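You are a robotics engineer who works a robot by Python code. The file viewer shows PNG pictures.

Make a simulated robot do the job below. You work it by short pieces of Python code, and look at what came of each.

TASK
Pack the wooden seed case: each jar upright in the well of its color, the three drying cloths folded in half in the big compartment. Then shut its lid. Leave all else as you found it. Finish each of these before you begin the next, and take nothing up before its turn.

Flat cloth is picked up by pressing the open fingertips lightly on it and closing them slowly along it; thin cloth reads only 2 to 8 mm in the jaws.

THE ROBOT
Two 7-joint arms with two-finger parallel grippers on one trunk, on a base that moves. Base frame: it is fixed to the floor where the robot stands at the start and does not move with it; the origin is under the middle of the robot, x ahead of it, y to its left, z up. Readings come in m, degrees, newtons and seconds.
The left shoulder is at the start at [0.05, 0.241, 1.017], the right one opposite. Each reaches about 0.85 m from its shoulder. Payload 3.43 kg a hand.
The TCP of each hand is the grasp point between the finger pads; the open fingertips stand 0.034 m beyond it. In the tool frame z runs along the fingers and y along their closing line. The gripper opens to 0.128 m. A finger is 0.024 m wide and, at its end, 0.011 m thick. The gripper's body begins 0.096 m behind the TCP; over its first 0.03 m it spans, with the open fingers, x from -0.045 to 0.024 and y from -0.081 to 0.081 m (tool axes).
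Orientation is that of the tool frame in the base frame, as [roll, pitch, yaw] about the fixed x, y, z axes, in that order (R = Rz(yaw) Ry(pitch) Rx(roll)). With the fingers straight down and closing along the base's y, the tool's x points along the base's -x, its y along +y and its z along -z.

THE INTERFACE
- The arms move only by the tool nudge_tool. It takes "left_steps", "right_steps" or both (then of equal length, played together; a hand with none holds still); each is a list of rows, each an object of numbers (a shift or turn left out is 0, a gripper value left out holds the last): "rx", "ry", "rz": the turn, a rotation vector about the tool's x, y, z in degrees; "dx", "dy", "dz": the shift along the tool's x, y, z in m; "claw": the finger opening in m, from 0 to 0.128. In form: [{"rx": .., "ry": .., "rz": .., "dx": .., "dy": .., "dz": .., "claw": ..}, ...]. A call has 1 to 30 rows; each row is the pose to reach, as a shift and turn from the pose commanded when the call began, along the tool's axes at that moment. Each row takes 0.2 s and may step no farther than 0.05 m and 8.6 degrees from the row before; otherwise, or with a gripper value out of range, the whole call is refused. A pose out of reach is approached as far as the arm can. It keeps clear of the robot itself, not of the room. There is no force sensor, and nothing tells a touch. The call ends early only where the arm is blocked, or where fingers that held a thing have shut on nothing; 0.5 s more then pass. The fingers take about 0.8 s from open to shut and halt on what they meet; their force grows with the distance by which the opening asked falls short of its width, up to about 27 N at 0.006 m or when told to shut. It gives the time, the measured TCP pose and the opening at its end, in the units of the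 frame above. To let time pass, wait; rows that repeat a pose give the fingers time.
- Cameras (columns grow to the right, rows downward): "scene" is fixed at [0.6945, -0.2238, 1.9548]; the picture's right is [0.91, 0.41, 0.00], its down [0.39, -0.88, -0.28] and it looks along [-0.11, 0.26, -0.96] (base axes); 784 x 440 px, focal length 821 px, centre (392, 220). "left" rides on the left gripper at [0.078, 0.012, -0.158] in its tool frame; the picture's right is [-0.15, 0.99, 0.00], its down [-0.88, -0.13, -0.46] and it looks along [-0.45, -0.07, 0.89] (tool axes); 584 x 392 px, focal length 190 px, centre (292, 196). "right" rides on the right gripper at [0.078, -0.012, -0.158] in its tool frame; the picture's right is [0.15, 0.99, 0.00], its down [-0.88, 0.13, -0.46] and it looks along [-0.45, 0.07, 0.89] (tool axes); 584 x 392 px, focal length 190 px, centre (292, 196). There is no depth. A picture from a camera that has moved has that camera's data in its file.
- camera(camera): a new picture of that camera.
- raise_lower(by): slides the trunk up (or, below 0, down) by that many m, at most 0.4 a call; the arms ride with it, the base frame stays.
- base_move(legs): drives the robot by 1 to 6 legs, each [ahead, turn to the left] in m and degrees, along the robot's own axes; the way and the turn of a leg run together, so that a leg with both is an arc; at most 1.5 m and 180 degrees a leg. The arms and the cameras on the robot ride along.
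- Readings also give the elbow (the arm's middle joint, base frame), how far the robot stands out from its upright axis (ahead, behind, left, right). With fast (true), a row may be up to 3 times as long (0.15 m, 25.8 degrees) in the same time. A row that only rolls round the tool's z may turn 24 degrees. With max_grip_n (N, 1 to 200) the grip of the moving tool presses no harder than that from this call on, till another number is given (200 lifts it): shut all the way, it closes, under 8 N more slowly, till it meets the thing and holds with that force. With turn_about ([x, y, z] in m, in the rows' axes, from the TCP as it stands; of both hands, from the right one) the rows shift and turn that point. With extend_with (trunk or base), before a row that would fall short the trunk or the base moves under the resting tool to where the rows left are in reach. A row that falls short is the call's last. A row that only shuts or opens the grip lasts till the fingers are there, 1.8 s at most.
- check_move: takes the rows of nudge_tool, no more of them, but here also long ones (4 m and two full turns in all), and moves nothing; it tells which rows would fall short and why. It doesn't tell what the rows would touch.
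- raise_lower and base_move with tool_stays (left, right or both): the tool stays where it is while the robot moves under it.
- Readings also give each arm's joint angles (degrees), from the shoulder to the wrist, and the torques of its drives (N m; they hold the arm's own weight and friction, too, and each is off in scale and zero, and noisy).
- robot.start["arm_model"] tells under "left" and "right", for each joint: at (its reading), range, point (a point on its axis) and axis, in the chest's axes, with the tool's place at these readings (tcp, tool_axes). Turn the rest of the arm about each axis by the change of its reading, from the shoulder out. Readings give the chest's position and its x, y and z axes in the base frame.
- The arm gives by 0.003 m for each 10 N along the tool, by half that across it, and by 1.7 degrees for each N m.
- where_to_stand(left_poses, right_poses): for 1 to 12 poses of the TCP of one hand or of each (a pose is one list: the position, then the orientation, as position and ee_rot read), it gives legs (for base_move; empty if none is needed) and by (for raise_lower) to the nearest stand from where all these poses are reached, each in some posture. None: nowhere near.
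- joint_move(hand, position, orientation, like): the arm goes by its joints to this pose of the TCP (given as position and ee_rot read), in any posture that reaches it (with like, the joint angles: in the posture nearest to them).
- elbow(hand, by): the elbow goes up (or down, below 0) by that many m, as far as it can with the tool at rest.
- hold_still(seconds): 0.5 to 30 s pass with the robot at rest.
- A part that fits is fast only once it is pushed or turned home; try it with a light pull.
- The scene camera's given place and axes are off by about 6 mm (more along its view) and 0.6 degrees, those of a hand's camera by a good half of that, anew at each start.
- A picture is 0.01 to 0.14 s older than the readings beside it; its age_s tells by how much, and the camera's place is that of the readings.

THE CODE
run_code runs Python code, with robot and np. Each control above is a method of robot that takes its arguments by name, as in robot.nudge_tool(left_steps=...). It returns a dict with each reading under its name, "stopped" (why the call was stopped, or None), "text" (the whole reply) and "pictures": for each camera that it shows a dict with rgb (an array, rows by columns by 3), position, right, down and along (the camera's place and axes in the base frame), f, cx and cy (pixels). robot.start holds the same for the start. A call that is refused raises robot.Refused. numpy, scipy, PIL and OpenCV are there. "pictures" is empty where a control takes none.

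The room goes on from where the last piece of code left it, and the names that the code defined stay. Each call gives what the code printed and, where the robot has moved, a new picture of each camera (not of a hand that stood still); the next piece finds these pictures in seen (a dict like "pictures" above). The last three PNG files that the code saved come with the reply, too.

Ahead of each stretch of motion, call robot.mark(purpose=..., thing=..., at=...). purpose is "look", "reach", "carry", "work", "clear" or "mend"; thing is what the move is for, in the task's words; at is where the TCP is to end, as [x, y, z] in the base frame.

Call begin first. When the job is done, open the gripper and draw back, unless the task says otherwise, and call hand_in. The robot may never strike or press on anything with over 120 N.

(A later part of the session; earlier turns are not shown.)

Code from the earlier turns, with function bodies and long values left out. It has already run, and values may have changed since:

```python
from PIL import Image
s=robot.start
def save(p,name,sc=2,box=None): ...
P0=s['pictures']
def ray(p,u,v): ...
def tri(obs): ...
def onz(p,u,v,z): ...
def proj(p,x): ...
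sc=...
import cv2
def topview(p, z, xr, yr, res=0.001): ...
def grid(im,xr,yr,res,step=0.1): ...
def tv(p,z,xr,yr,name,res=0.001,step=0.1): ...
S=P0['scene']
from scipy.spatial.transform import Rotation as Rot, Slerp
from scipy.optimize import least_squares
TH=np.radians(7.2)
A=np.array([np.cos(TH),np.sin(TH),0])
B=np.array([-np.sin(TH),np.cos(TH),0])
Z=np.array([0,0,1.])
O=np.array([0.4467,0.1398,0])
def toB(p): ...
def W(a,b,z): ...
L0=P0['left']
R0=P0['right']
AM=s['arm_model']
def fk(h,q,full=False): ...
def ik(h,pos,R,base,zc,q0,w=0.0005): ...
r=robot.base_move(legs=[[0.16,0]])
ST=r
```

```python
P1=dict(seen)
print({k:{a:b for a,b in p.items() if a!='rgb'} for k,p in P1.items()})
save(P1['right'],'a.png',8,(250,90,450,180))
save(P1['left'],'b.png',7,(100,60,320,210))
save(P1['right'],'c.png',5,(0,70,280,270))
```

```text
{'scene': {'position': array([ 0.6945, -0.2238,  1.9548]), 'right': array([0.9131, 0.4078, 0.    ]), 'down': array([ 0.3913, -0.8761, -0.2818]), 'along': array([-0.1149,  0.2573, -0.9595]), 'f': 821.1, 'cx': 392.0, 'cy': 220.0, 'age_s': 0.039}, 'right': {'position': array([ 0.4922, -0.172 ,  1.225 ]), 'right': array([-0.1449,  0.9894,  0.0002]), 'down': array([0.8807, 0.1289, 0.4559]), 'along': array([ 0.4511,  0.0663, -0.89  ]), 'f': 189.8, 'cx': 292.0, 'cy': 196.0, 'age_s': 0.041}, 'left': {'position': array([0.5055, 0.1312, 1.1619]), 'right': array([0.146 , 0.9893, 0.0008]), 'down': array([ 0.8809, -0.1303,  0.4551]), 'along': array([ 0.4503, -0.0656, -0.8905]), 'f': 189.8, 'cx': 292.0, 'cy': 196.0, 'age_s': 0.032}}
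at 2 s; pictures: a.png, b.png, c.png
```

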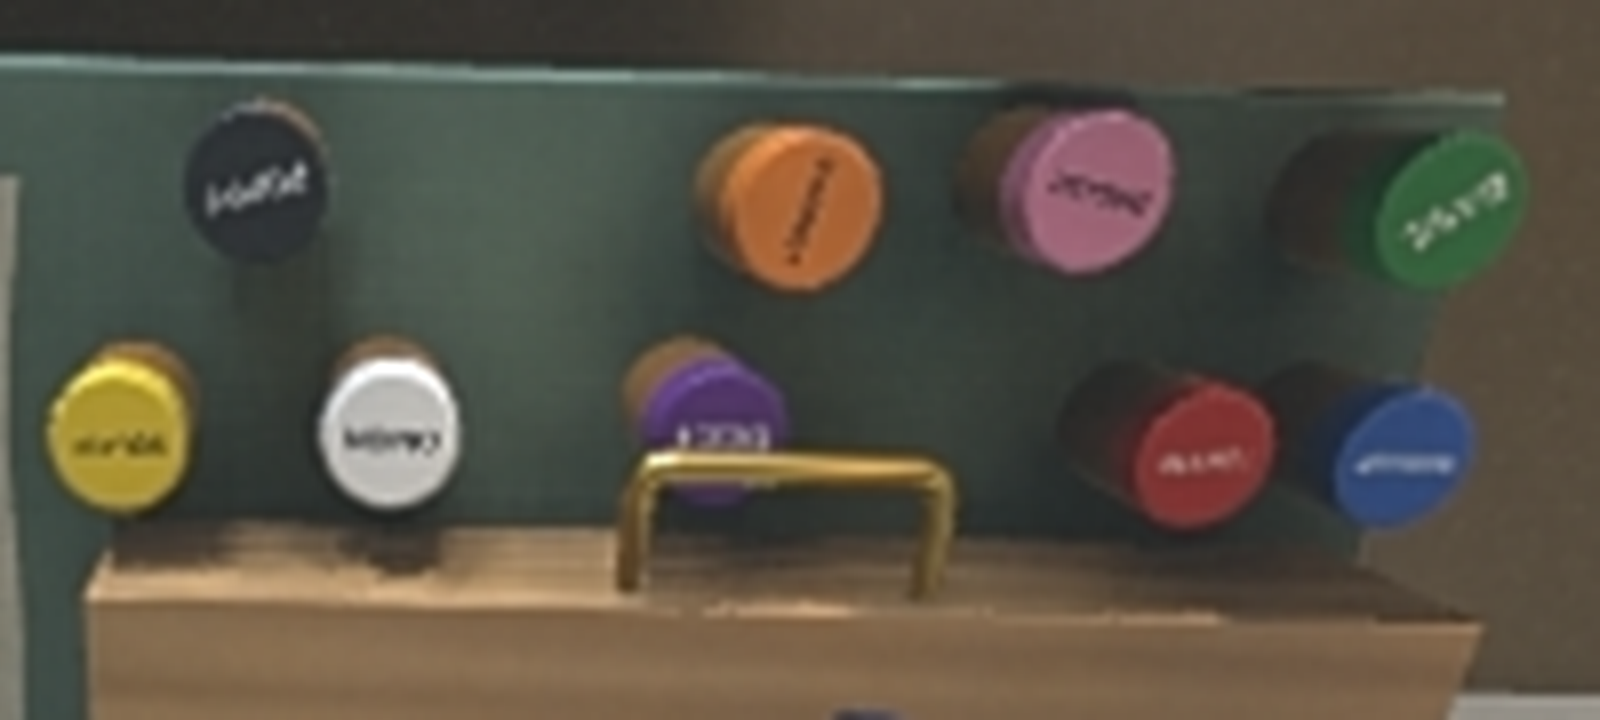

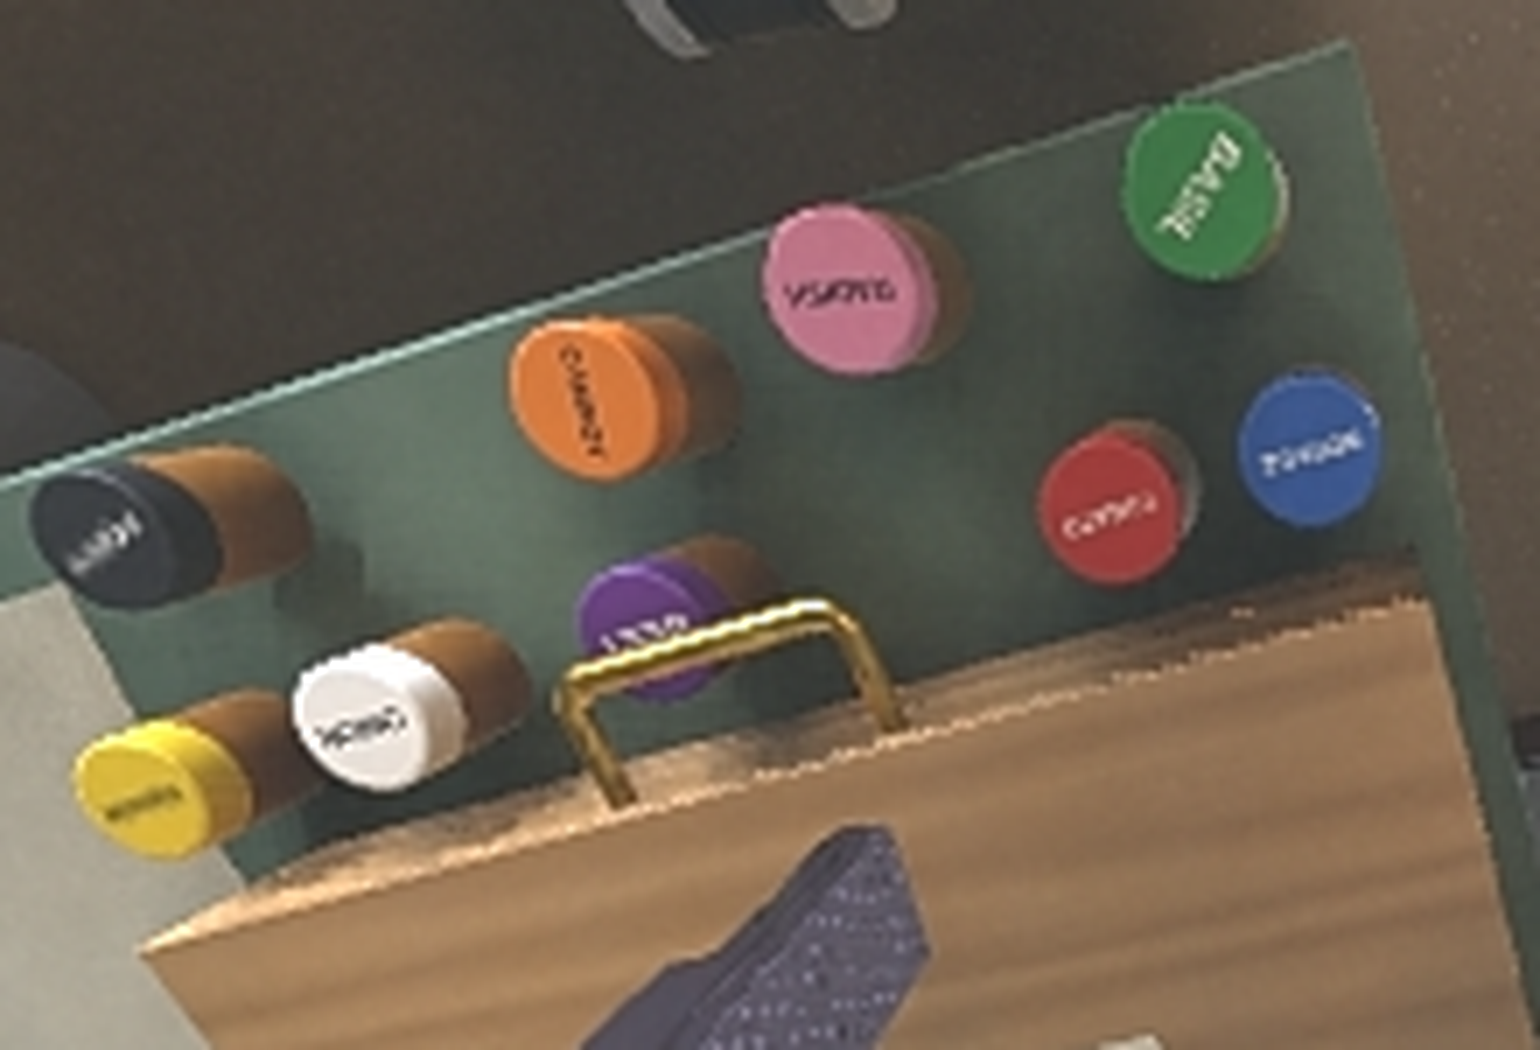

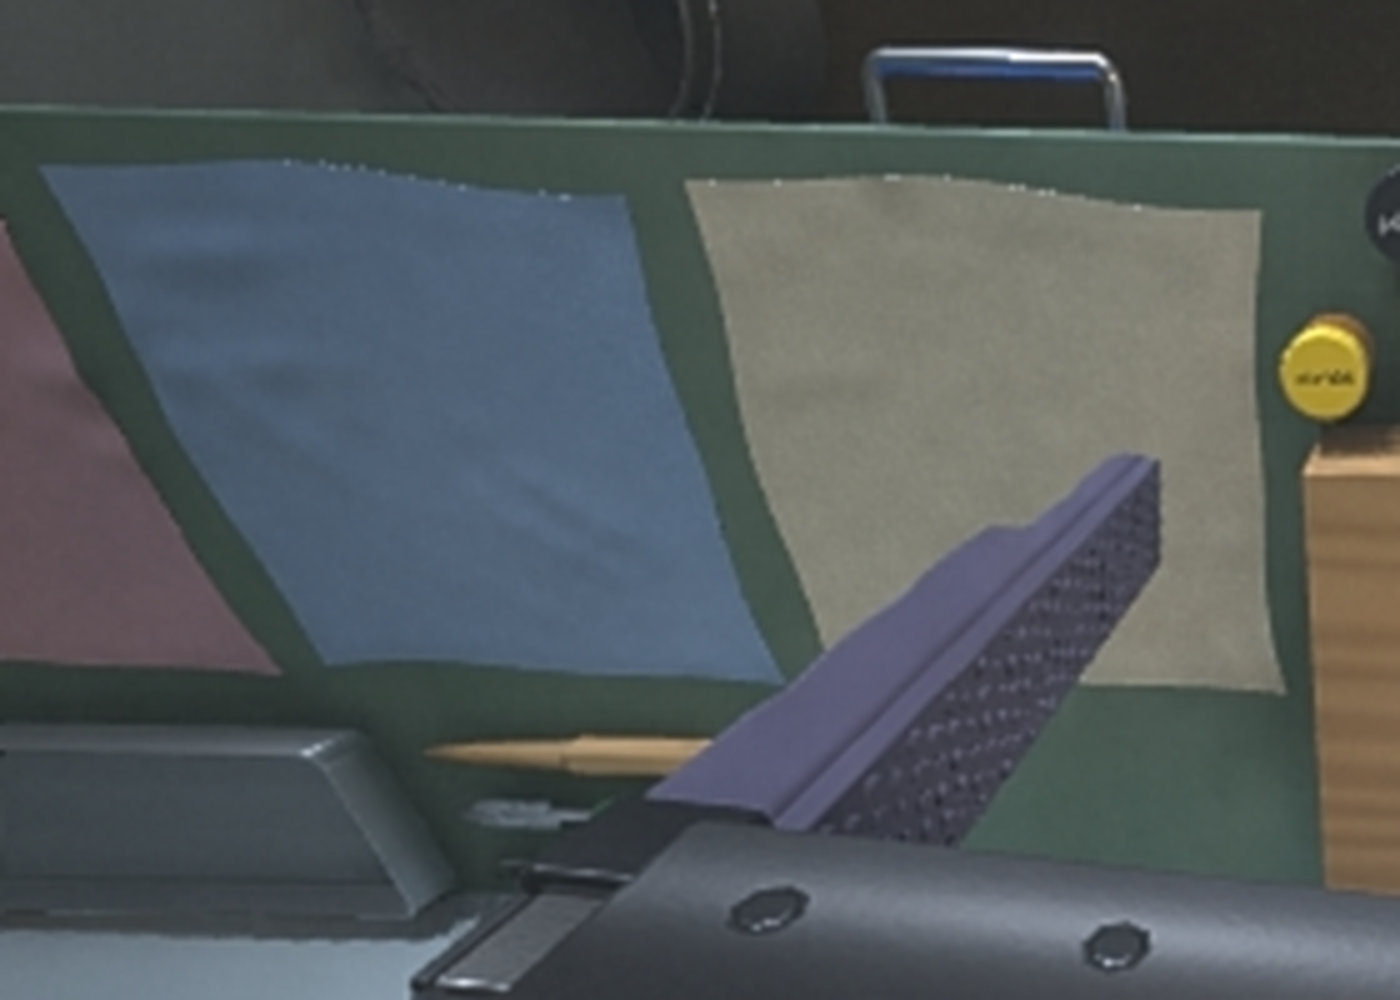

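```python
OBS=[]  # (cam, picture, name, u, v, sigma)
def add(cam,p,org,scl,d,sig=0.3):
    for n,(u,v) in d.items(): OBS.append((cam,p,n,org[0]+u/scl,org[1]+v/scl,sig*(2 if n[0] in 'HT' else 1)))
add('scene',P0['scene'],(240,150),5,dict(green=(537,187),blue=(743,216),red=(692,381),pink=(433,462),orange=(375,700),purple=(547,806),white=(458,1104),black=(212,1168),yellow=(384,1367),LFL=(886,162),LFR=(492,1432),TC=(507,93),HL=(626,610),HR=(541,880)))
add('right',P0['right'],(230,150),6,dict(black=(262,216),orange=(608,233),yellow=(178,354),white=(352,354),green=(1012,231),LFR=(157,457),TC=(1063,128),HR=(510,373),HL=(700,378)))
add('left',P0['left'],(130,140),6,dict(pink=(687,288),green=(941,233),red=(868,416),blue=(1012,381),black=(155,433),TC=(1042,80),HL=(677,483)))
add('right',P1['right'],(250,90),8,dict(black=(256,187),orange=(810,211),pink=(1098,192),green=(1452,210),yellow=(118,443),white=(390,440),red=(1205,459),blue=(1405,461),LFR=(87,600),LFL=(1483,625),TC=(1505,97),HR=(642,465),HL=(945,468)))
add('left',P1['left'],(100,60),7,dict(green=(1200,192),pink=(840,290),orange=(585,401),black=(97,541),white=(360,724),yellow=(142,801),red=(1108,511),blue=(1311,452),LFR=(140,950),LFL=(1430,602),TC=(1350,42),HR=(563,685),HL=(835,605)))
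CAL={c:np.zeros(6) for c in ('scene','left','right')}
def corr(cam,p,c=None):
    c=CAL[cam] if c is None else c
    M=np.stack([p['right'],p['down'],p['along']],1)
    U,_,Vt=np.linalg.svd(M);M=U@Vt
    M2=M@Rot.from_rotvec(c[3:]).as_matrix()
    q=dict(p);q['position']=p['position']+M@c[:3];q['right'],q['down'],q['along']=M2.T
    return q
JARS=['green','blue','red','pink','orange','purple','white','black','yellow']
PT={k:onz(S,sc[k][0]/2,sc[k][1]/2,0.816) for k in JARS}
def BA(verbose=True,extra=None):
    names=sorted({o[2] for o in OBS})
    for n in names:
        if n not in PT:
            ob=[(corr(o[0],o[1]),o[3],o[4]) for o in OBS if o[2]==n]
            PT[n]=tri(ob)[0] if len(ob)>1 else onz(*ob[0],0.8)
    cams=['scene','left','right']
    sg={'scene':np.r_[.005,.005,.009,[np.radians(.5)]*3],'left':np.r_[[.0028]*3,[np.radians(.3)]*3],'right':np.r_[[.0028]*3,[np.radians(.3)]*3]}
    pics={};
    for o in OBS: pics.setdefault(id(o[1]),(o[0],o[1],len(pics)))
    npic=len(pics)
    x0=np.r_[np.concatenate([CAL[c] for c in cams]),np.concatenate([PT[n] for n in names]),np.zeros(6*npic)]
    def un(x): return {c:x[6*i:6*i+6] for i,c in enumerate(cams)},{n:x[18+3*i:21+3*i] for i,n in enumerate(names)},x[18+3*len(names):].reshape(-1,6)
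    def f(x):
        C,P,E=un(x);cp={k:corr(c,p,C[c]+(E[i] if c!='scene' else 0)) for k,(c,p,i) in pics.items()}
        r=[(proj(cp[id(o[1])],P[o[2]])-o[3:5])/o[5] for o in OBS]
        r+= [C[c]/sg[c] for c in cams]
        r.append((E/np.r_[[.0004]*3,[np.radians(.06)]*3]).ravel())
        zs=np.array([P[n][2] for n in JARS]);r.append((zs-zs.mean())/0.0002)
        r.append([(P['LFL'][2]-P['LFR'][2])/0.0002,(P['HL'][2]-P['HR'][2])/0.0002])
        if extra: r.append(extra(C,P))
        return np.concatenate(r)
    res=least_squares(f,x0,loss='soft_l1',f_scale=2,x_scale=1e-3)
    C,P,E=un(res.x);CAL.update(C);PT.update(P)
    cov=np.linalg.pinv(res.jac.T@res.jac);sd=np.sqrt(np.diag(cov))
    if verbose:
        for i,c in enumerate(cams): print(c,C[c][:3]*1000,np.degrees(C[c][3:]),'sd',sd[6*i:6*i+3]*1000)
        for i,n in enumerate(names): print(n,P[n],toB(P[n]),sd[18+3*i:21+3*i]*1000)
        e=res.fun[:2*len(OBS)].reshape(-1,2);print('rms',np.sqrt((e**2).mean()),[(o[0],o[2],np.round(x,1)) for o,x in zip(OBS,e) if np.abs(x).max()>2.5])
BA()
```

```text
scene [ 4.5445 -1.0151 -1.0886] [-0.1327  0.0987  0.2679] sd [4.7551 4.3238 3.9953]
left [ 1.3304  0.1968 -3.2555] [-0.2637 -0.0449 -0.1653] sd [2.3427 2.2522 2.4525]
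right [-2.3598 -1.7953  2.4656] [-0.0234 -0.2154  0.1825] sd [2.372 2.318 2.378]
HL [ 0.5618 -0.0055  0.8253] [ 0.096  -0.1586  0.8253] [2.4689 2.3441 2.96  ]
HR [ 0.5716 -0.0836  0.8252] [ 0.096  -0.2373  0.8252] [2.4813 2.3724 2.9606]
LFL [0.5786 0.1428 0.838 ] [ 0.1312 -0.0136  0.838 ] [2.463 2.437 2.872]
LFR [ 0.6232 -0.2228  0.838 ] [ 0.1297 -0.3819  0.838 ] [2.5285 2.5085 2.869 ]
TC [0.4541 0.1416 0.7595] [0.0076 0.0008 0.7595] [2.5856 2.5536 3.5029]
black [ 0.5207 -0.1912  0.8156] [ 0.0319 -0.3377  0.8156] [2.4717 2.4427 2.8311]
blue [0.5438 0.1183 0.8155] [ 0.0936 -0.0334  0.8155] [2.4611 2.3919 2.8297]
green [0.4846 0.102  0.8155] [ 0.0329 -0.0422  0.8155] [2.4377 2.3627 2.8273]
orange [ 0.5068 -0.0552  0.8155] [ 0.0352 -0.201   0.8155] [2.4225 2.3049 2.8272]
pink [0.4923 0.0142 0.8155] [ 0.0295 -0.1304  0.8155] [2.4215 2.2987 2.8264]
purple [ 0.5639 -0.0632  0.8155] [ 0.0908 -0.216   0.8155] [2.4644 2.3513 2.8311]
red [0.5505 0.0659 0.8156] [ 0.0938 -0.0864  0.8156] [2.4479 2.3402 2.8294]
white [ 0.576  -0.1483  0.8156] [ 0.0921 -0.3021  0.8156] [2.475  2.3992 2.8299]
yellow [ 0.5874 -0.2198  0.8155] [ 0.0945 -0.3743  0.8155] [2.5204 2.514  2.8307]
rms 0.6362728622676366 []
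at 2 s; pictures: none, as the robot has not moved
```

```python
def RM(e): return Rot.from_euler('xyz',e,degrees=True).as_matrix()
def EU(R): return Rot.from_matrix(R).as_euler('xyz',degrees=True)
def meas(h,r=None):
    r=r or ST; return np.array(r[h+'_position'],float),RM(r[h+'_ee_rot'])
CMD={h:meas(h) for h in('left','right')}
CLAW={'left':0.128,'right':0.128}
def resync(h=None):
    for k in ([h] if h else ('left','right')): CMD[k]=meas(k)
def Rlid(t,sgn):
    t=np.radians(t);z=np.sin(t)*A-np.cos(t)*Z;y=sgn*(np.cos(t)*A+np.sin(t)*Z);return np.stack([np.cross(y,z),y,z],1)
def Rdown(yaw,t=0):
    # yaw (deg, from the bench's depth axis) = direction in which the fingers lean; closing line level and across it
    y_=np.radians(yaw)+TH;t=np.radians(t);F=np.array([np.cos(y_),np.sin(y_),0]);Lf=np.array([-F[1],F[0],0])
    z=np.sin(t)*F-np.cos(t)*Z;return np.stack([np.cross(Lf,z),Lf,z],1)
def base_now():
    c=ST['chest position'];ax=ST['chest axes'][0];return [c[0],c[1],np.degrees(np.arctan2(ax[1],ax[0]))],c[2]
def iktrack(h,poses,q=None,base=None,zc=None,show=1):
    b,z=base_now();base=base or b;zc=zc or z
    q=np.array(ST[h+'_joint angles']) if q is None else q
    out=[]
    for i,ps in enumerate(poses):
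        q,e=ik(h,ps[0],ps[1],base,zc,q);out.append((q,e))
        if show and (i%show==0 or i==len(poses)-1): print(i,np.round(q),round(e,4))
    return out
def lerp(p0,p1,n):
    sl=Slerp([0,1],Rot.from_matrix([p0[1],p1[1]]))
    return [(p0[0]+(p1[0]-p0[0])*u,sl(u).as_matrix()) for u in np.linspace(0,1,n+1)[1:]]
HA,HZ=0.379,0.828
def lidpose(th,t,sgn,b=-0.182,ba=0.096,bz=0.826,deep=0.012):
    r=np.array([ba-HA,bz-HZ]);c,sn=np.cos(np.radians(th)),np.sin(np.radians(th))
    a=HA+c*r[0]+sn*r[1];z=HZ-sn*r[0]+c*r[1]
    R=Rlid(t,sgn);return W(a,b,z)-R[:,2]*(0.034-deep),R
for h in('left','right'):
    for sgn in(1,-1):
        print(h,sgn)
        ps=lerp(CMD[h],lidpose(0,25,sgn),6)+[lidpose(th,25+th*0.4,sgn) for th in range(10,101,10)]
        iktrack(h,ps,show=5)
```

```text
left 1
0 [ 127.   25. -101.   97.  -60.   94. -125.] 0.0
5 [ 118.    3. -105.  111.  -91.   78. -156.] 0.0
10 [ 140.    6. -103.   99.  -90.   82. -169.] 0.0186
15 [ 142.  -10. -144.   71.  -98.   42. -169.] 0.0338
left -1
0 [ 130.   29. -104.   99.  -58.   88.  -97.] 0.0
5 [ 136.   -4. -118.  111.  -78.   59.   22.] 0.0
10 [ 149.    3. -113.   95.  -77.   72.    1.] 0.0
15 [ 132.   -6. -127.   57.  -95.   56.  -14.] 0.0
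right 1
0 [ 148.   30. -120.   97.  -43.   86. -113.] 0.0
5 [ 162.  -12. -143.  124.  -51.   19.  -12.] 0.0
10 [ 166.    6. -133.  106.  -61.   44.  -19.] 0.0
15 [ 141.   -7. -143.   63.  -74.   32.  -25.] 0.0
right -1
0 [ 144.   29. -115.   96.  -49.   92. -138.] 0.0
5 [ 134.   13. -120.  125.  -90.   56. -169.] 0.0023
10 [ 160.   11. -125.  116.  -90.   49. -169.] 0.0395
15 [ 143.   -5. -144.   75. -107.   28. -169.] 0.0333
at 2 s; pictures: none, as the robot has not moved
```

```python
def dense(p0,wps,rnd=0.04):
    # polyline through waypoints with rounded corners; returns list of (pos,R,claw)
    pts=[p0]+list(wps);n=len(pts)
    def at(i,u):
        a,b=pts[i],pts[i+1]
        d=Rot.from_matrix(a[1].T@b[1]).as_rotvec()
        return (a[0]+(b[0]-a[0])*u,a[1]@Rot.from_rotvec(d*u).as_matrix(),a[2]+(b[2]-a[2])*u)
    def mix(a,b,u):
        d=Rot.from_matrix(a[1].T@b[1]).as_rotvec()
        return (a[0]+(b[0]-a[0])*u,a[1]@Rot.from_rotvec(d*u).as_matrix(),a[2]+(b[2]-a[2])*u)
    Ls=[max(np.linalg.norm(pts[i+1][0]-pts[i][0]),1e-6) for i in range(n-1)]
    rr=rnd if hasattr(rnd,'__len__') else [rnd]*(n-2)
    out=[pts[0]];u0=0
    for i in range(n-1):
        u1=1 if i==n-2 else 1-min(0.5 if i>0 else 0.9,rr[i]/Ls[i])
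        out+=[at(i,u) for u in np.linspace(u0,u1,25)[1:]]
        if i<n-2:
            u0=min(0.5 if i<n-3 else 0.9,rr[i]/Ls[i+1]);a,c=at(i,u1),at(i+1,u0);b=pts[i+1]
            out+=[mix(mix(a,b,u),mix(b,c,u),u) for u in np.linspace(0,1,21)[1:]]
    return out,mix
def sample(h,wps,v=0.04,w=7.5,rnd=0.04,n=None,ease=(2,2),start=None):
    c=CLAW[h] if start is None else start[2];ww=[]
    for p in wps:
        if len(p)>2 and p[2] is not None: c=p[2]
        ww.append((np.array(p[0],float),p[1],c))
    d,mix=dense(start or (CMD[h][0],CMD[h][1],CLAW[h]),ww,rnd)
    ds=[max(np.linalg.norm(b[0]-a[0])/v,np.degrees(Rot.from_matrix(a[1].T@b[1]).magnitude())/w,1e-9) for a,b in zip(d,d[1:])]
    cs=np.r_[0,np.cumsum(ds)]
    def prof(n):
        k=np.arange(n);return np.minimum(1,np.minimum((k+1)/(ease[0]+1),(n-k)/(ease[1]+1)))
    if n is None:
        n=1
        while prof(n).sum()<cs[-1]-1e-6: n+=1
    pr=np.cumsum(prof(n));pr=pr/pr[-1]*cs[-1];out=[]
    for x in pr:
        i=min(np.searchsorted(cs,x,side='right')-1,len(d)-2);out.append(mix(d[i],d[i+1],min(1,(x-cs[i])/ds[i])))
    return out
def rows_of(h,poses):
    p0,R0_=CMD[h];rows=[]
    for p in poses:
        d=R0_.T@(p[0]-p0);rv=np.degrees(Rot.from_matrix(R0_.T@p[1]).as_rotvec())
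        row=dict(dx=float(d[0]),dy=float(d[1]),dz=float(d[2]),rx=float(rv[0]),ry=float(rv[1]),rz=float(rv[2]))
        if len(p)>2 and p[2] is not None: row['claw']=float(np.clip(p[2],0,0.128))
        rows.append(row)
    return rows
LOG=[]
def report(r,hands):
    for h in hands:
        p,R=meas(h,r)
        print(h,'B',toB(p),'err mm',np.round((p-CMD[h][0])*1000,1),'deg',np.round(np.degrees(Rot.from_matrix(R@CMD[h][1].T).as_rotvec()),1),'w',r[h+'_gripper_width'],'q',r[h+'_joint angles'])
    print('t',r['t'],'stopped',r['stopped'],'chest',r['chest position'])
def play(left=None,right=None,quiet=False,**kw):
    global ST
    T={h:list(p) for h,p in(('left',left),('right',right)) if p}
    n=max(len(p) for p in T.values())
    for h in T: T[h]+=[T[h][-1]]*(n-len(T[h]))
    k=int(np.ceil(n/30));m=int(np.ceil(n/k))
    for i in range(0,n,m):
        r=robot.nudge_tool(**{h+'_steps':rows_of(h,p[i:i+m]) for h,p in T.items()},**kw)
        ST=r;LOG.append(r)
        for h,p in T.items():
            e=p[i:i+m][-1];CMD[h]=(e[0],e[1])
            if len(e)>2 and e[2] is not None: CLAW[h]=e[2]
        if r['stopped']: print('STOPPED',r['text']);break
    if not quiet or r['stopped']: report(r,T)
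    return r
def check(left=None,right=None):
    T={h:list(p) for h,p in(('left',left),('right',right)) if p}
    n=max(len(p) for p in T.values())
    for h in T: T[h]+=[T[h][-1]]*(n-len(T[h]))
    idx=np.unique(np.round(np.linspace(0,n-1,min(n,30))).astype(int))
    r=robot.check_move(**{h+'_steps':rows_of(h,[p[i] for i in idx]) for h,p in T.items()})
    return r['text']
def both(lw,rw,**kw):
    n=max(len(sample('left',lw,**kw)),len(sample('right',rw,**kw)))
    return sample('left',lw,n=n,**kw),sample('right',rw,n=n,**kw)
g=lidpose(0,25,-1)
pre=(g[0]-g[1][:,2]*0.06,g[1],0.026)
rw=(W(0.06,-0.45,1.0),Rdown(5,20),0.06)
l,r_=both([pre],[rw])
r_=sample('right',[rw])
print(len(l),len(r_),check(l,r_))
print(check(l+sample('left',[g],start=pre)+[lidpose(th,25+th*0.4,-1) for th in range(10,101,10)],r_))
```

```text
16 6 every row is in reach
every row is in reach
at 2 s; pictures: scene
```

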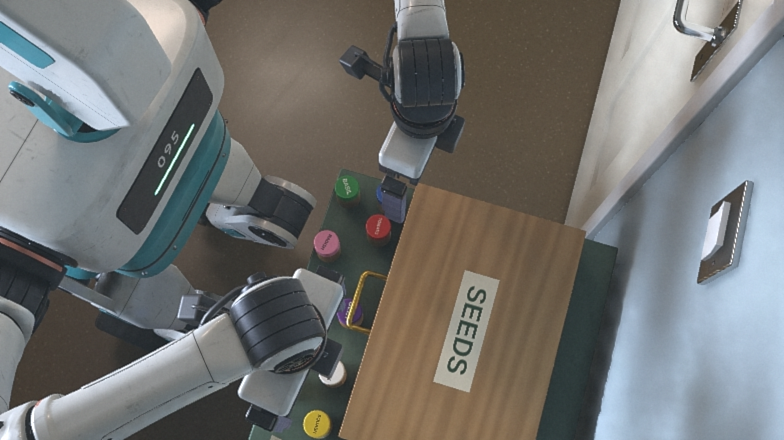

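```python
robot.mark(purpose="reach",thing="handle of the case's lid",at=list(g[0]))
r_=sample('right',[rw],n=10)
play(l,r_)
P2=dict(seen) if False else None
```

```text
left B [ 0.0619 -0.182   0.9005] err mm [0.5 0.1 0.2] deg [ 0.3 -0.2 -0.2] w 0.0252 q [145.9, -2.5, -114.9, 111.8, -65.7, 60.1, 16.2]
right B [ 0.0601 -0.4499  0.9999] err mm [ 0.1  0.1 -0.1] deg [ 0.1 -0.2 -0.1] w 0.0599 q [148.4, 68.0, -115.3, 117.7, -69.9, 90.3, -144.3]
t 5.8 stopped None chest [0.1599, -0.0001, 1.0168]
at 6 s; pictures: scene, right, left
```

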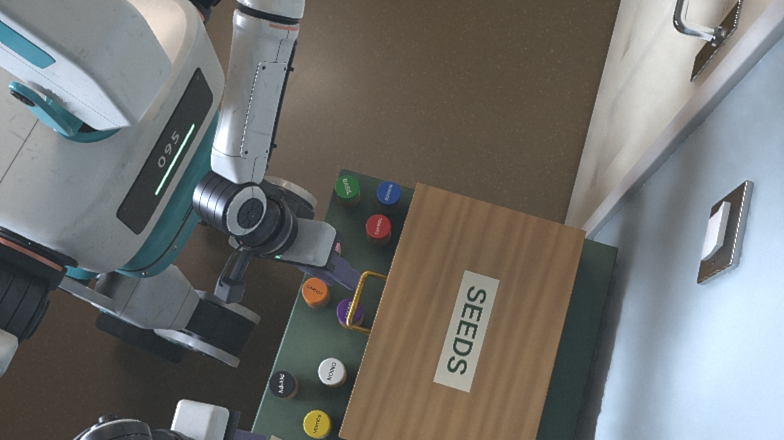

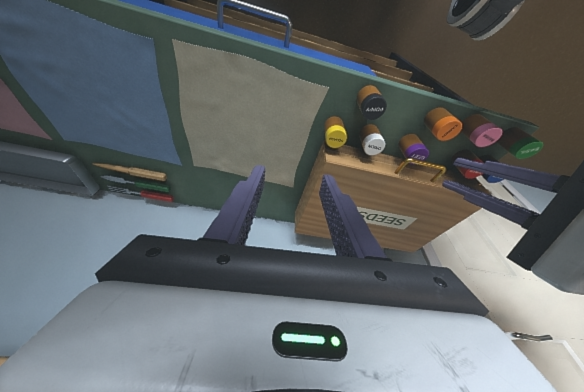

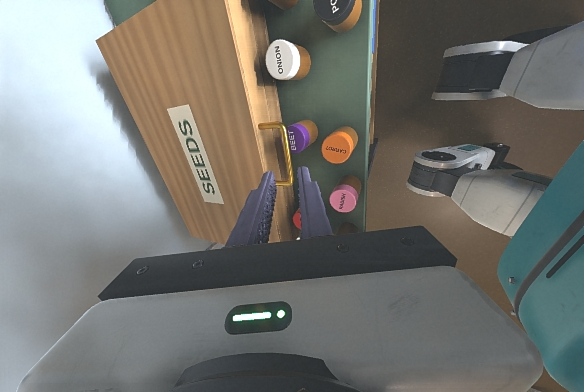

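```python
P2=dict(seen)
save(P2['left'],'a.png',6,(220,0,390,240))
save(P2['right'],'b.png',6,(290,75,555,250))
save(P2['scene'],'c.png',6,(280,220,420,350))
```

```text
at 6 s; pictures: a.png, b.png, c.png
```

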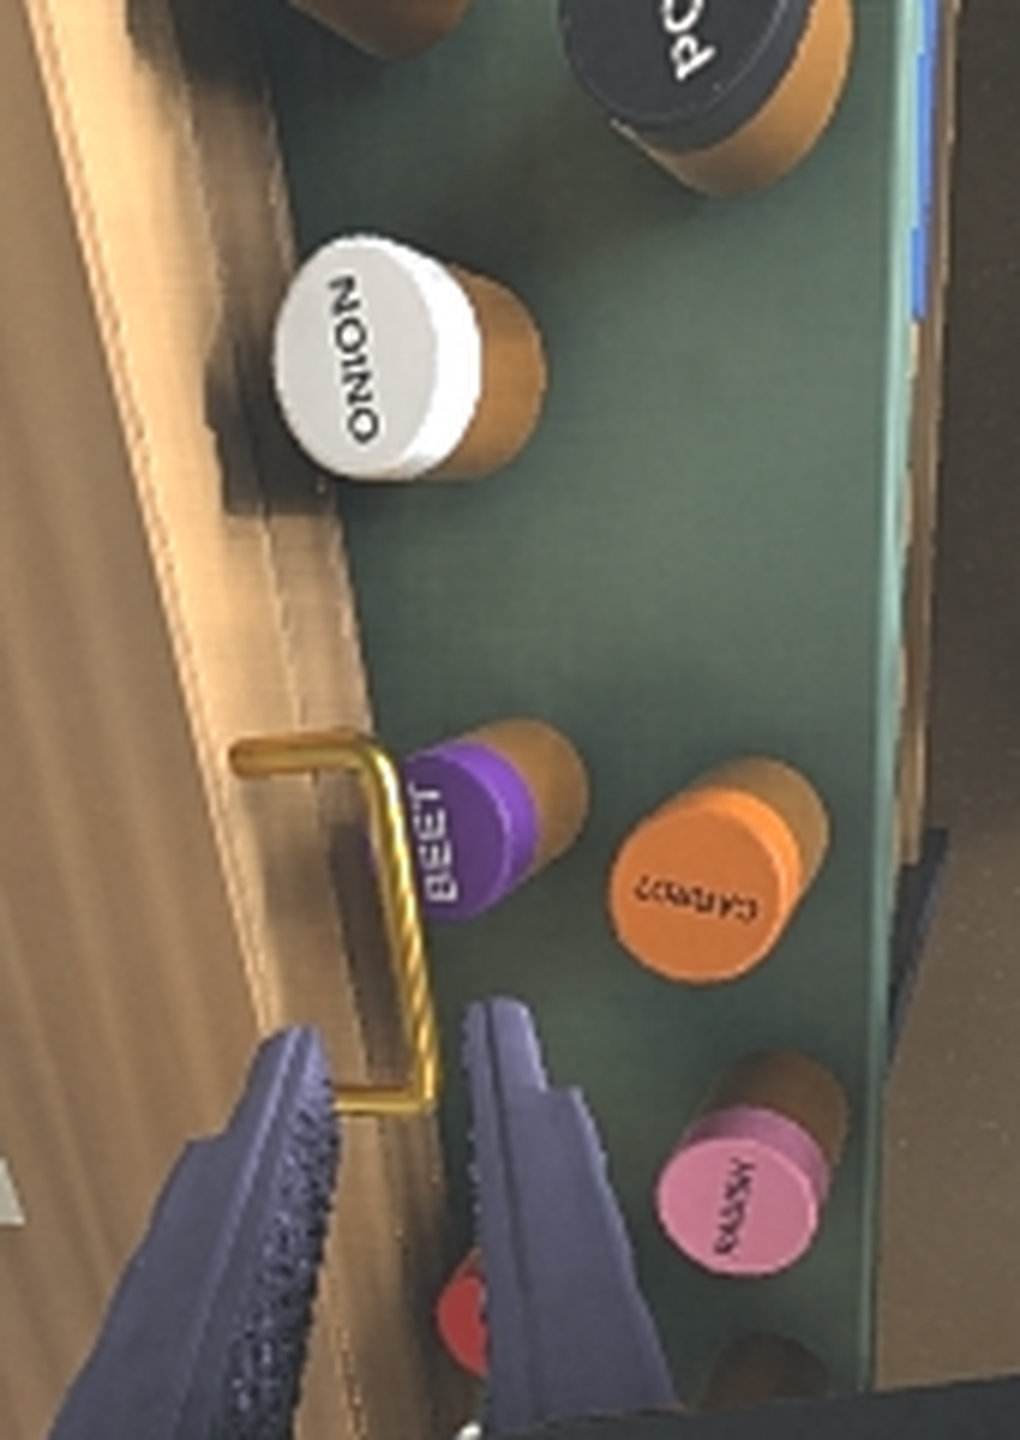

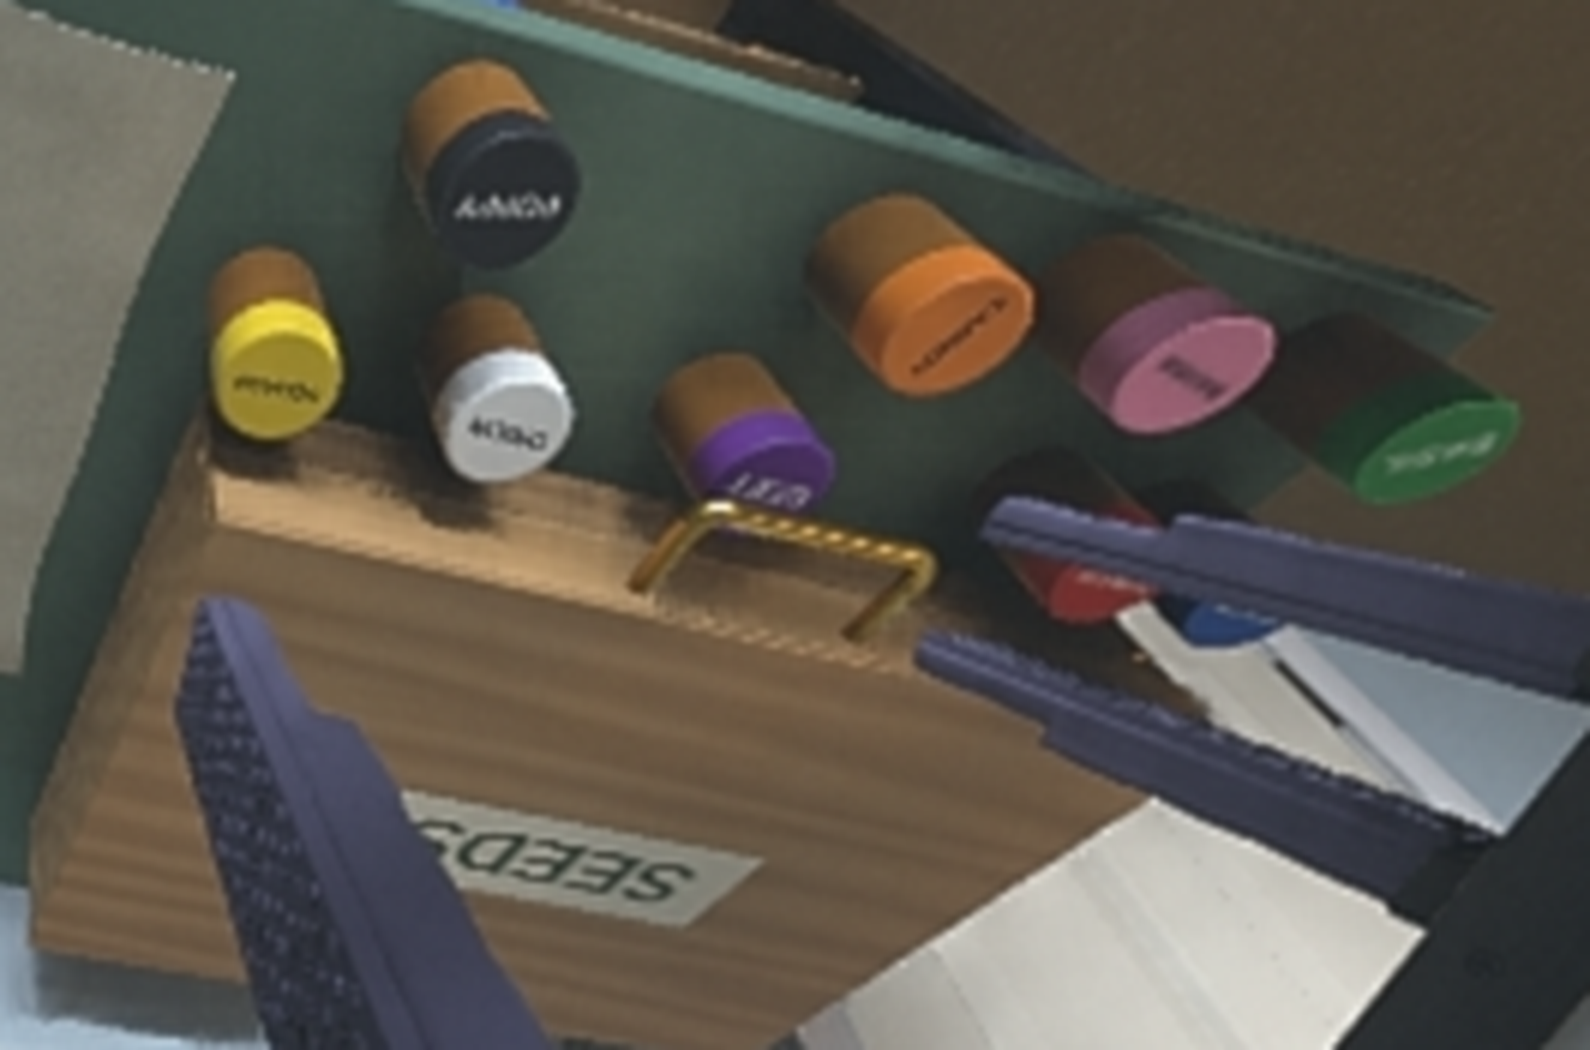

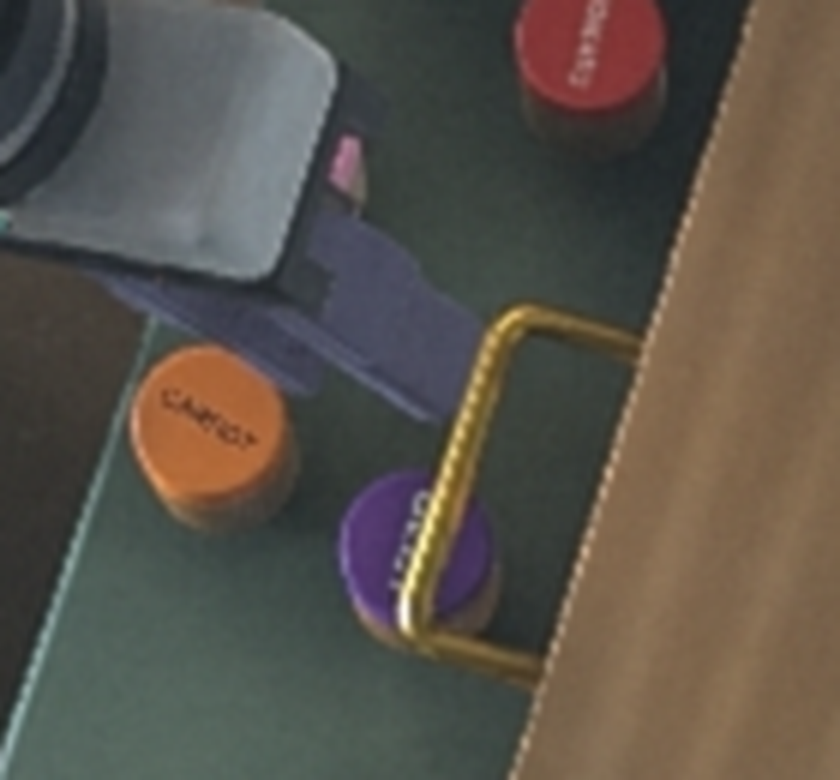

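```python
add('left',P2['left'],(220,0),6,dict(white=(358,360),orange=(696,893),pink=(737,1206),HR=(370,757),HL=(425,1102)))
add('right',P2['right'],(290,75),6,dict(black=(509,203),yellow=(276,386),white=(510,433),orange=(957,337),pink=(1193,372),green=(1438,450),LFR=(216,520),TC=(1495,312),HR=(708,510),HL=(932,562)))
BA()
def onplane(p,u,v,n,d):
    o,r=ray(p,u,v);return o+r*(d-n@o)/(n@r)
cL=corr('left',P2['left']);cR=corr('right',P2['right']);cS=corr('scene',P2['scene'])
e=PT['LFL']-PT['LFR'];e/=np.linalg.norm(e);nf=np.cross(e,Z);print('case yaw',np.degrees(np.arctan2(nf[1],nf[0])))
df=nf@PT['LFL']
for n,(u,v) in dict(seam1=(268,520),seam2=(300,720),seam3=(190,100),bot1=(340,520),bot2=(372,730),top1=(140,520),top2=(195,740),root=(238,760)).items(): print(n,toB(onplane(cL,220+u/6,v/6,nf,df)))
for n,(u,v) in dict(seam=(213,478),bot=(330,422),root=(638,582),root2=(853,633)).items(): print(n,toB(onplane(cR,290+u/6,75+v/6,nf,df)))
for n,(u,v) in dict(backtop=(32,947),backbot=(30,825)).items(): print(n,toB(onplane(cR,290+u/6,75+v/6,e,e@PT['LFR'])))
print('BL',toB(onz(cS,1171/2,462/2,PT['LFL'][2])))
print('door bottom',toB(onz(cS,1240/2,0,0)),toB(onz(cS,1130/2,445/2,0)),'table back',toB(onz(cS,1236/2,496/2,0.758)))
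```

```text
scene [ 5.3396 -2.2042 -1.1257] [-0.0516  0.1242  0.2524] sd [4.852  4.3497 3.5668]
left [ 4.3349  0.0178 -3.6228] [-0.1321  0.0504 -0.0912] sd [1.1382 1.2877 1.8178]
right [ 0.6938 -2.1123  3.4097] [-0.035  -0.1946  0.2186] sd [1.3371 1.7005 1.8562]
HL [ 0.562  -0.0021  0.8254] [ 0.0966 -0.1552  0.8254] [0.7818 0.7899 2.0677]
HR [ 0.5717 -0.0797  0.8253] [ 0.0965 -0.2334  0.8253] [0.8636 0.8627 2.0682]
LFL [0.5785 0.1466 0.8363] [ 0.1317 -0.0097  0.8363] [0.7205 0.8958 1.9877]
LFR [ 0.6233 -0.2199  0.8363] [ 0.1301 -0.379   0.8363] [1.0614 0.9943 1.983 ]
TC [0.4538 0.1455 0.7576] [0.0077 0.0048 0.7576] [0.9089 1.0986 2.4586]
black [ 0.5202 -0.188   0.8142] [ 0.0318 -0.3345  0.8142] [0.9738 0.9239 1.9809]
blue [0.5436 0.1221 0.8141] [ 0.0939 -0.0297  0.8141] [0.6806 0.7987 1.9829]
green [0.4842 0.1057 0.8141] [ 0.0329 -0.0385  0.8141] [0.7071 0.7868 1.985 ]
orange [ 0.5066 -0.0521  0.8141] [ 0.0354 -0.1979  0.8141] [0.7599 0.7134 1.9826]
pink [0.4919 0.0175 0.8141] [ 0.0295 -0.127   0.8141] [0.7078 0.6939 1.9835]
purple [ 0.5637 -0.0598  0.8141] [ 0.0911 -0.2127  0.8141] [0.8475 0.8018 1.9854]
red [0.5504 0.0694 0.8142] [ 0.0941 -0.0828  0.8142] [0.6785 0.7397 1.9841]
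white [ 0.5759 -0.1449  0.8142] [ 0.0925 -0.2987  0.8142] [0.8868 0.8015 1.9791]
yellow [ 0.5874 -0.2168  0.8141] [ 0.0949 -0.3714  0.8141] [1.0371 0.9776 1.9791]
rms 0.7381090331801595 [('scene', 'black', array([-3. , -0.8]))]
case yaw 6.960923010647278
seam1 [ 0.1305 -0.2783  0.794 ]
seam2 [ 0.1307 -0.2375  0.7962]
seam3 [ 0.1302 -0.3484  0.794 ]
bot1 [ 0.1305 -0.2776  0.7617]
bot2 [ 0.1307 -0.2299  0.7626]
top1 [ 0.1305 -0.2794  0.8387]
top2 [ 0.1307 -0.2399  0.8373]
root [ 0.1307 -0.2336  0.824 ]
seam [ 0.1301 -0.3789  0.8141]
bot [ 0.1303 -0.3318  0.7633]
root [ 0.1307 -0.2319  0.8191]
root2 [ 0.1311 -0.1521  0.8209]
backtop [ 0.37   -0.38    0.8427]
backbot [ 0.3874 -0.3801  0.7602]
BL [ 0.3794 -0.0113  0.8363]
door bottom [0.4554 0.9284 0.    ] [0.4561 0.2773 0.    ] table back [0.4444 0.0031 0.758 ]
at 6 s; pictures: none, as the robot has not moved
```

```python
HA,HZ=0.379,0.794
def lp(th,t,deep=0.013): return lidpose(th,t,-1,b=-0.180,ba=0.0965,bz=0.824,deep=deep)
g=lp(0,25)
robot.mark(purpose="reach",thing="handle of the case's lid",at=list(g[0]))
l=sample('left',[g+(0.026,)],v=0.025)
play(l+[g+(0.0,)],max_grip_n=15)
```

```text
left B [ 0.0876 -0.1805  0.8428] err mm [ 0.  -0.5 -0.2] deg [-0.1  0.1  0.3] w 0.0078 q [139.8, -6.1, -122.2, 111.3, -73.7, 53.3, 20.9]
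t 9.1 stopped None chest [0.1597, -0.0002, 1.0168]
at 9 s; pictures: scene, left
```

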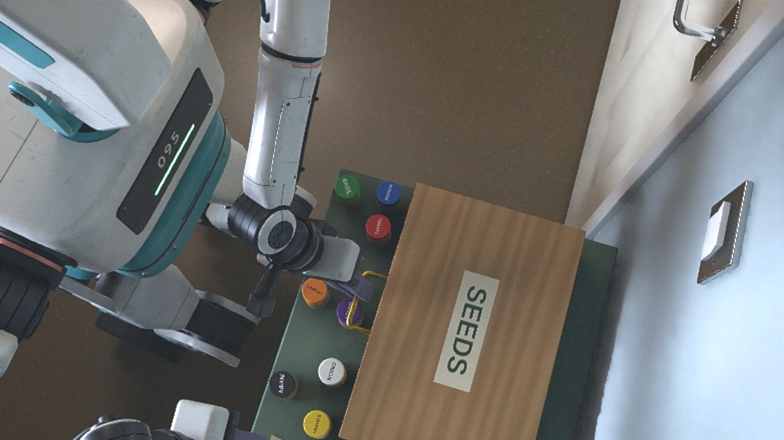

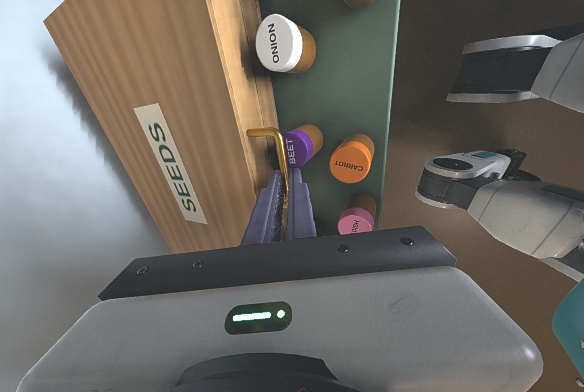

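```python
P3=dict(seen)
def tl(th): return 25+th*0.48
def arc(t0,t1,step=6.5):
    n=int(np.ceil(abs(t1-t0)/step))+2;k=np.arange(n);pr=np.cumsum(np.minimum(1,np.minimum((k+1)/3,(n-k)/3)));pr=pr/pr[-1]
    return [t0+(t1-t0)*u for u in pr]
full=[lp(th,tl(th))+(0.0,) for th in arc(0,93)]
print(check(full))
robot.mark(purpose="work",thing="lid of the seed case (open it)",at=list(full[-1][0]))
play([lp(th,tl(th))+(0.0,) for th in arc(0,55)])
print(ST['left_joint torques'])
```

```text
every row is in reach
left B [ 0.2258 -0.1813  1.057 ] err mm [ 0.8 -1.2  1.3] deg [ 0.1  0.1 -0.2] w 0.0078 q [149.2, 0.3, -120.4, 93.1, -82.6, 65.1, 2.9]
t 11.7 stopped None chest [0.1599, -0.0003, 1.017]
[15.98, 5.25, 1.64, -3.23, -1.52, 1.03, 0.25]
at 12 s; pictures: scene, left
```

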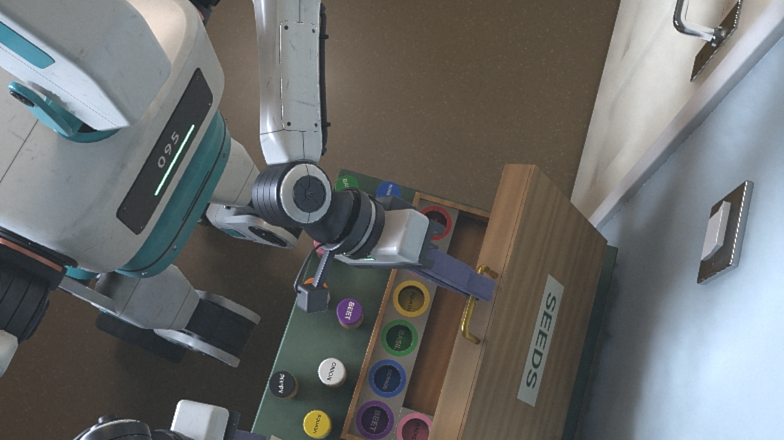

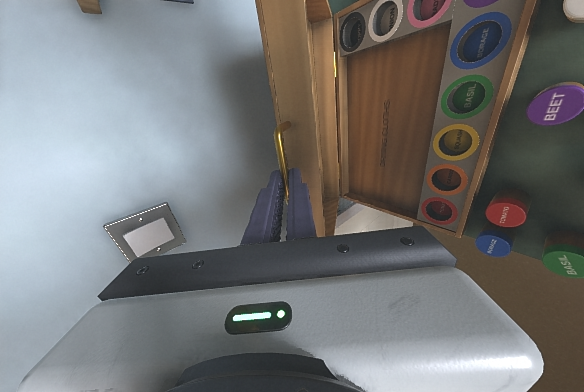

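```python
P4=dict(seen)
def lidpt(a,b,z,th):
    r=np.array([a-HA,z-HZ]);c,sn=np.cos(np.radians(th)),np.sin(np.radians(th))
    return W(HA+c*r[0]+sn*r[1],b,HZ-sn*r[0]+c*r[1])
def overlay(cam,p,lines,name,scl=4,box=None,col=(0,255,0)):
    c=corr(cam,p);box=box or (0,0,p['rgb'].shape[1],p['rgb'].shape[0])
    im=Image.fromarray(p['rgb']).crop(box);im=np.array(im.resize((int(im.width*scl),int(im.height*scl)),Image.LANCZOS))
    for ln in lines:
        if any((np.array(x)-c['position'])@c['along']<0.01 for x in ln): continue
        q=np.array([(proj(c,x)-box[:2])*scl-0.5 for x in ln])
        if len(q)==1: cv2.drawMarker(im,tuple(int(round(t)) for t in q[0]),col,cv2.MARKER_CROSS,10,1)
        else: cv2.polylines(im,[np.round(q*16).astype(np.int32)],False,col,1,cv2.LINE_AA,4)
    Image.fromarray(im).save(name)
def lidlines(th):
    f=lambda a,b,z:lidpt(a,b,z,th)
    return [[f(.131,-.010,.837),f(.131,-.379,.837),f(.379,-.379,.837),f(.379,-.010,.837),f(.131,-.010,.837),f(.131,-.010,.794),f(.131,-.379,.794)],
      [f(.131,-.155,.824),f(.0965,-.155,.824),f(.0965,-.233,.824),f(.131,-.233,.824)],
      [W(.131,-.01,.794),W(.131,-.379,.794),W(.379,-.379,.794),W(.379,-.01,.794),W(.131,-.01,.794)]]
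overlay('scene',P4['scene'],lidlines(55),'a.png',4,(320,140,640,440))
overlay('left',P4['left'],lidlines(55),'b.png',4,(240,0,584,290))
```

```text
at 12 s; pictures: a.png, b.png
```

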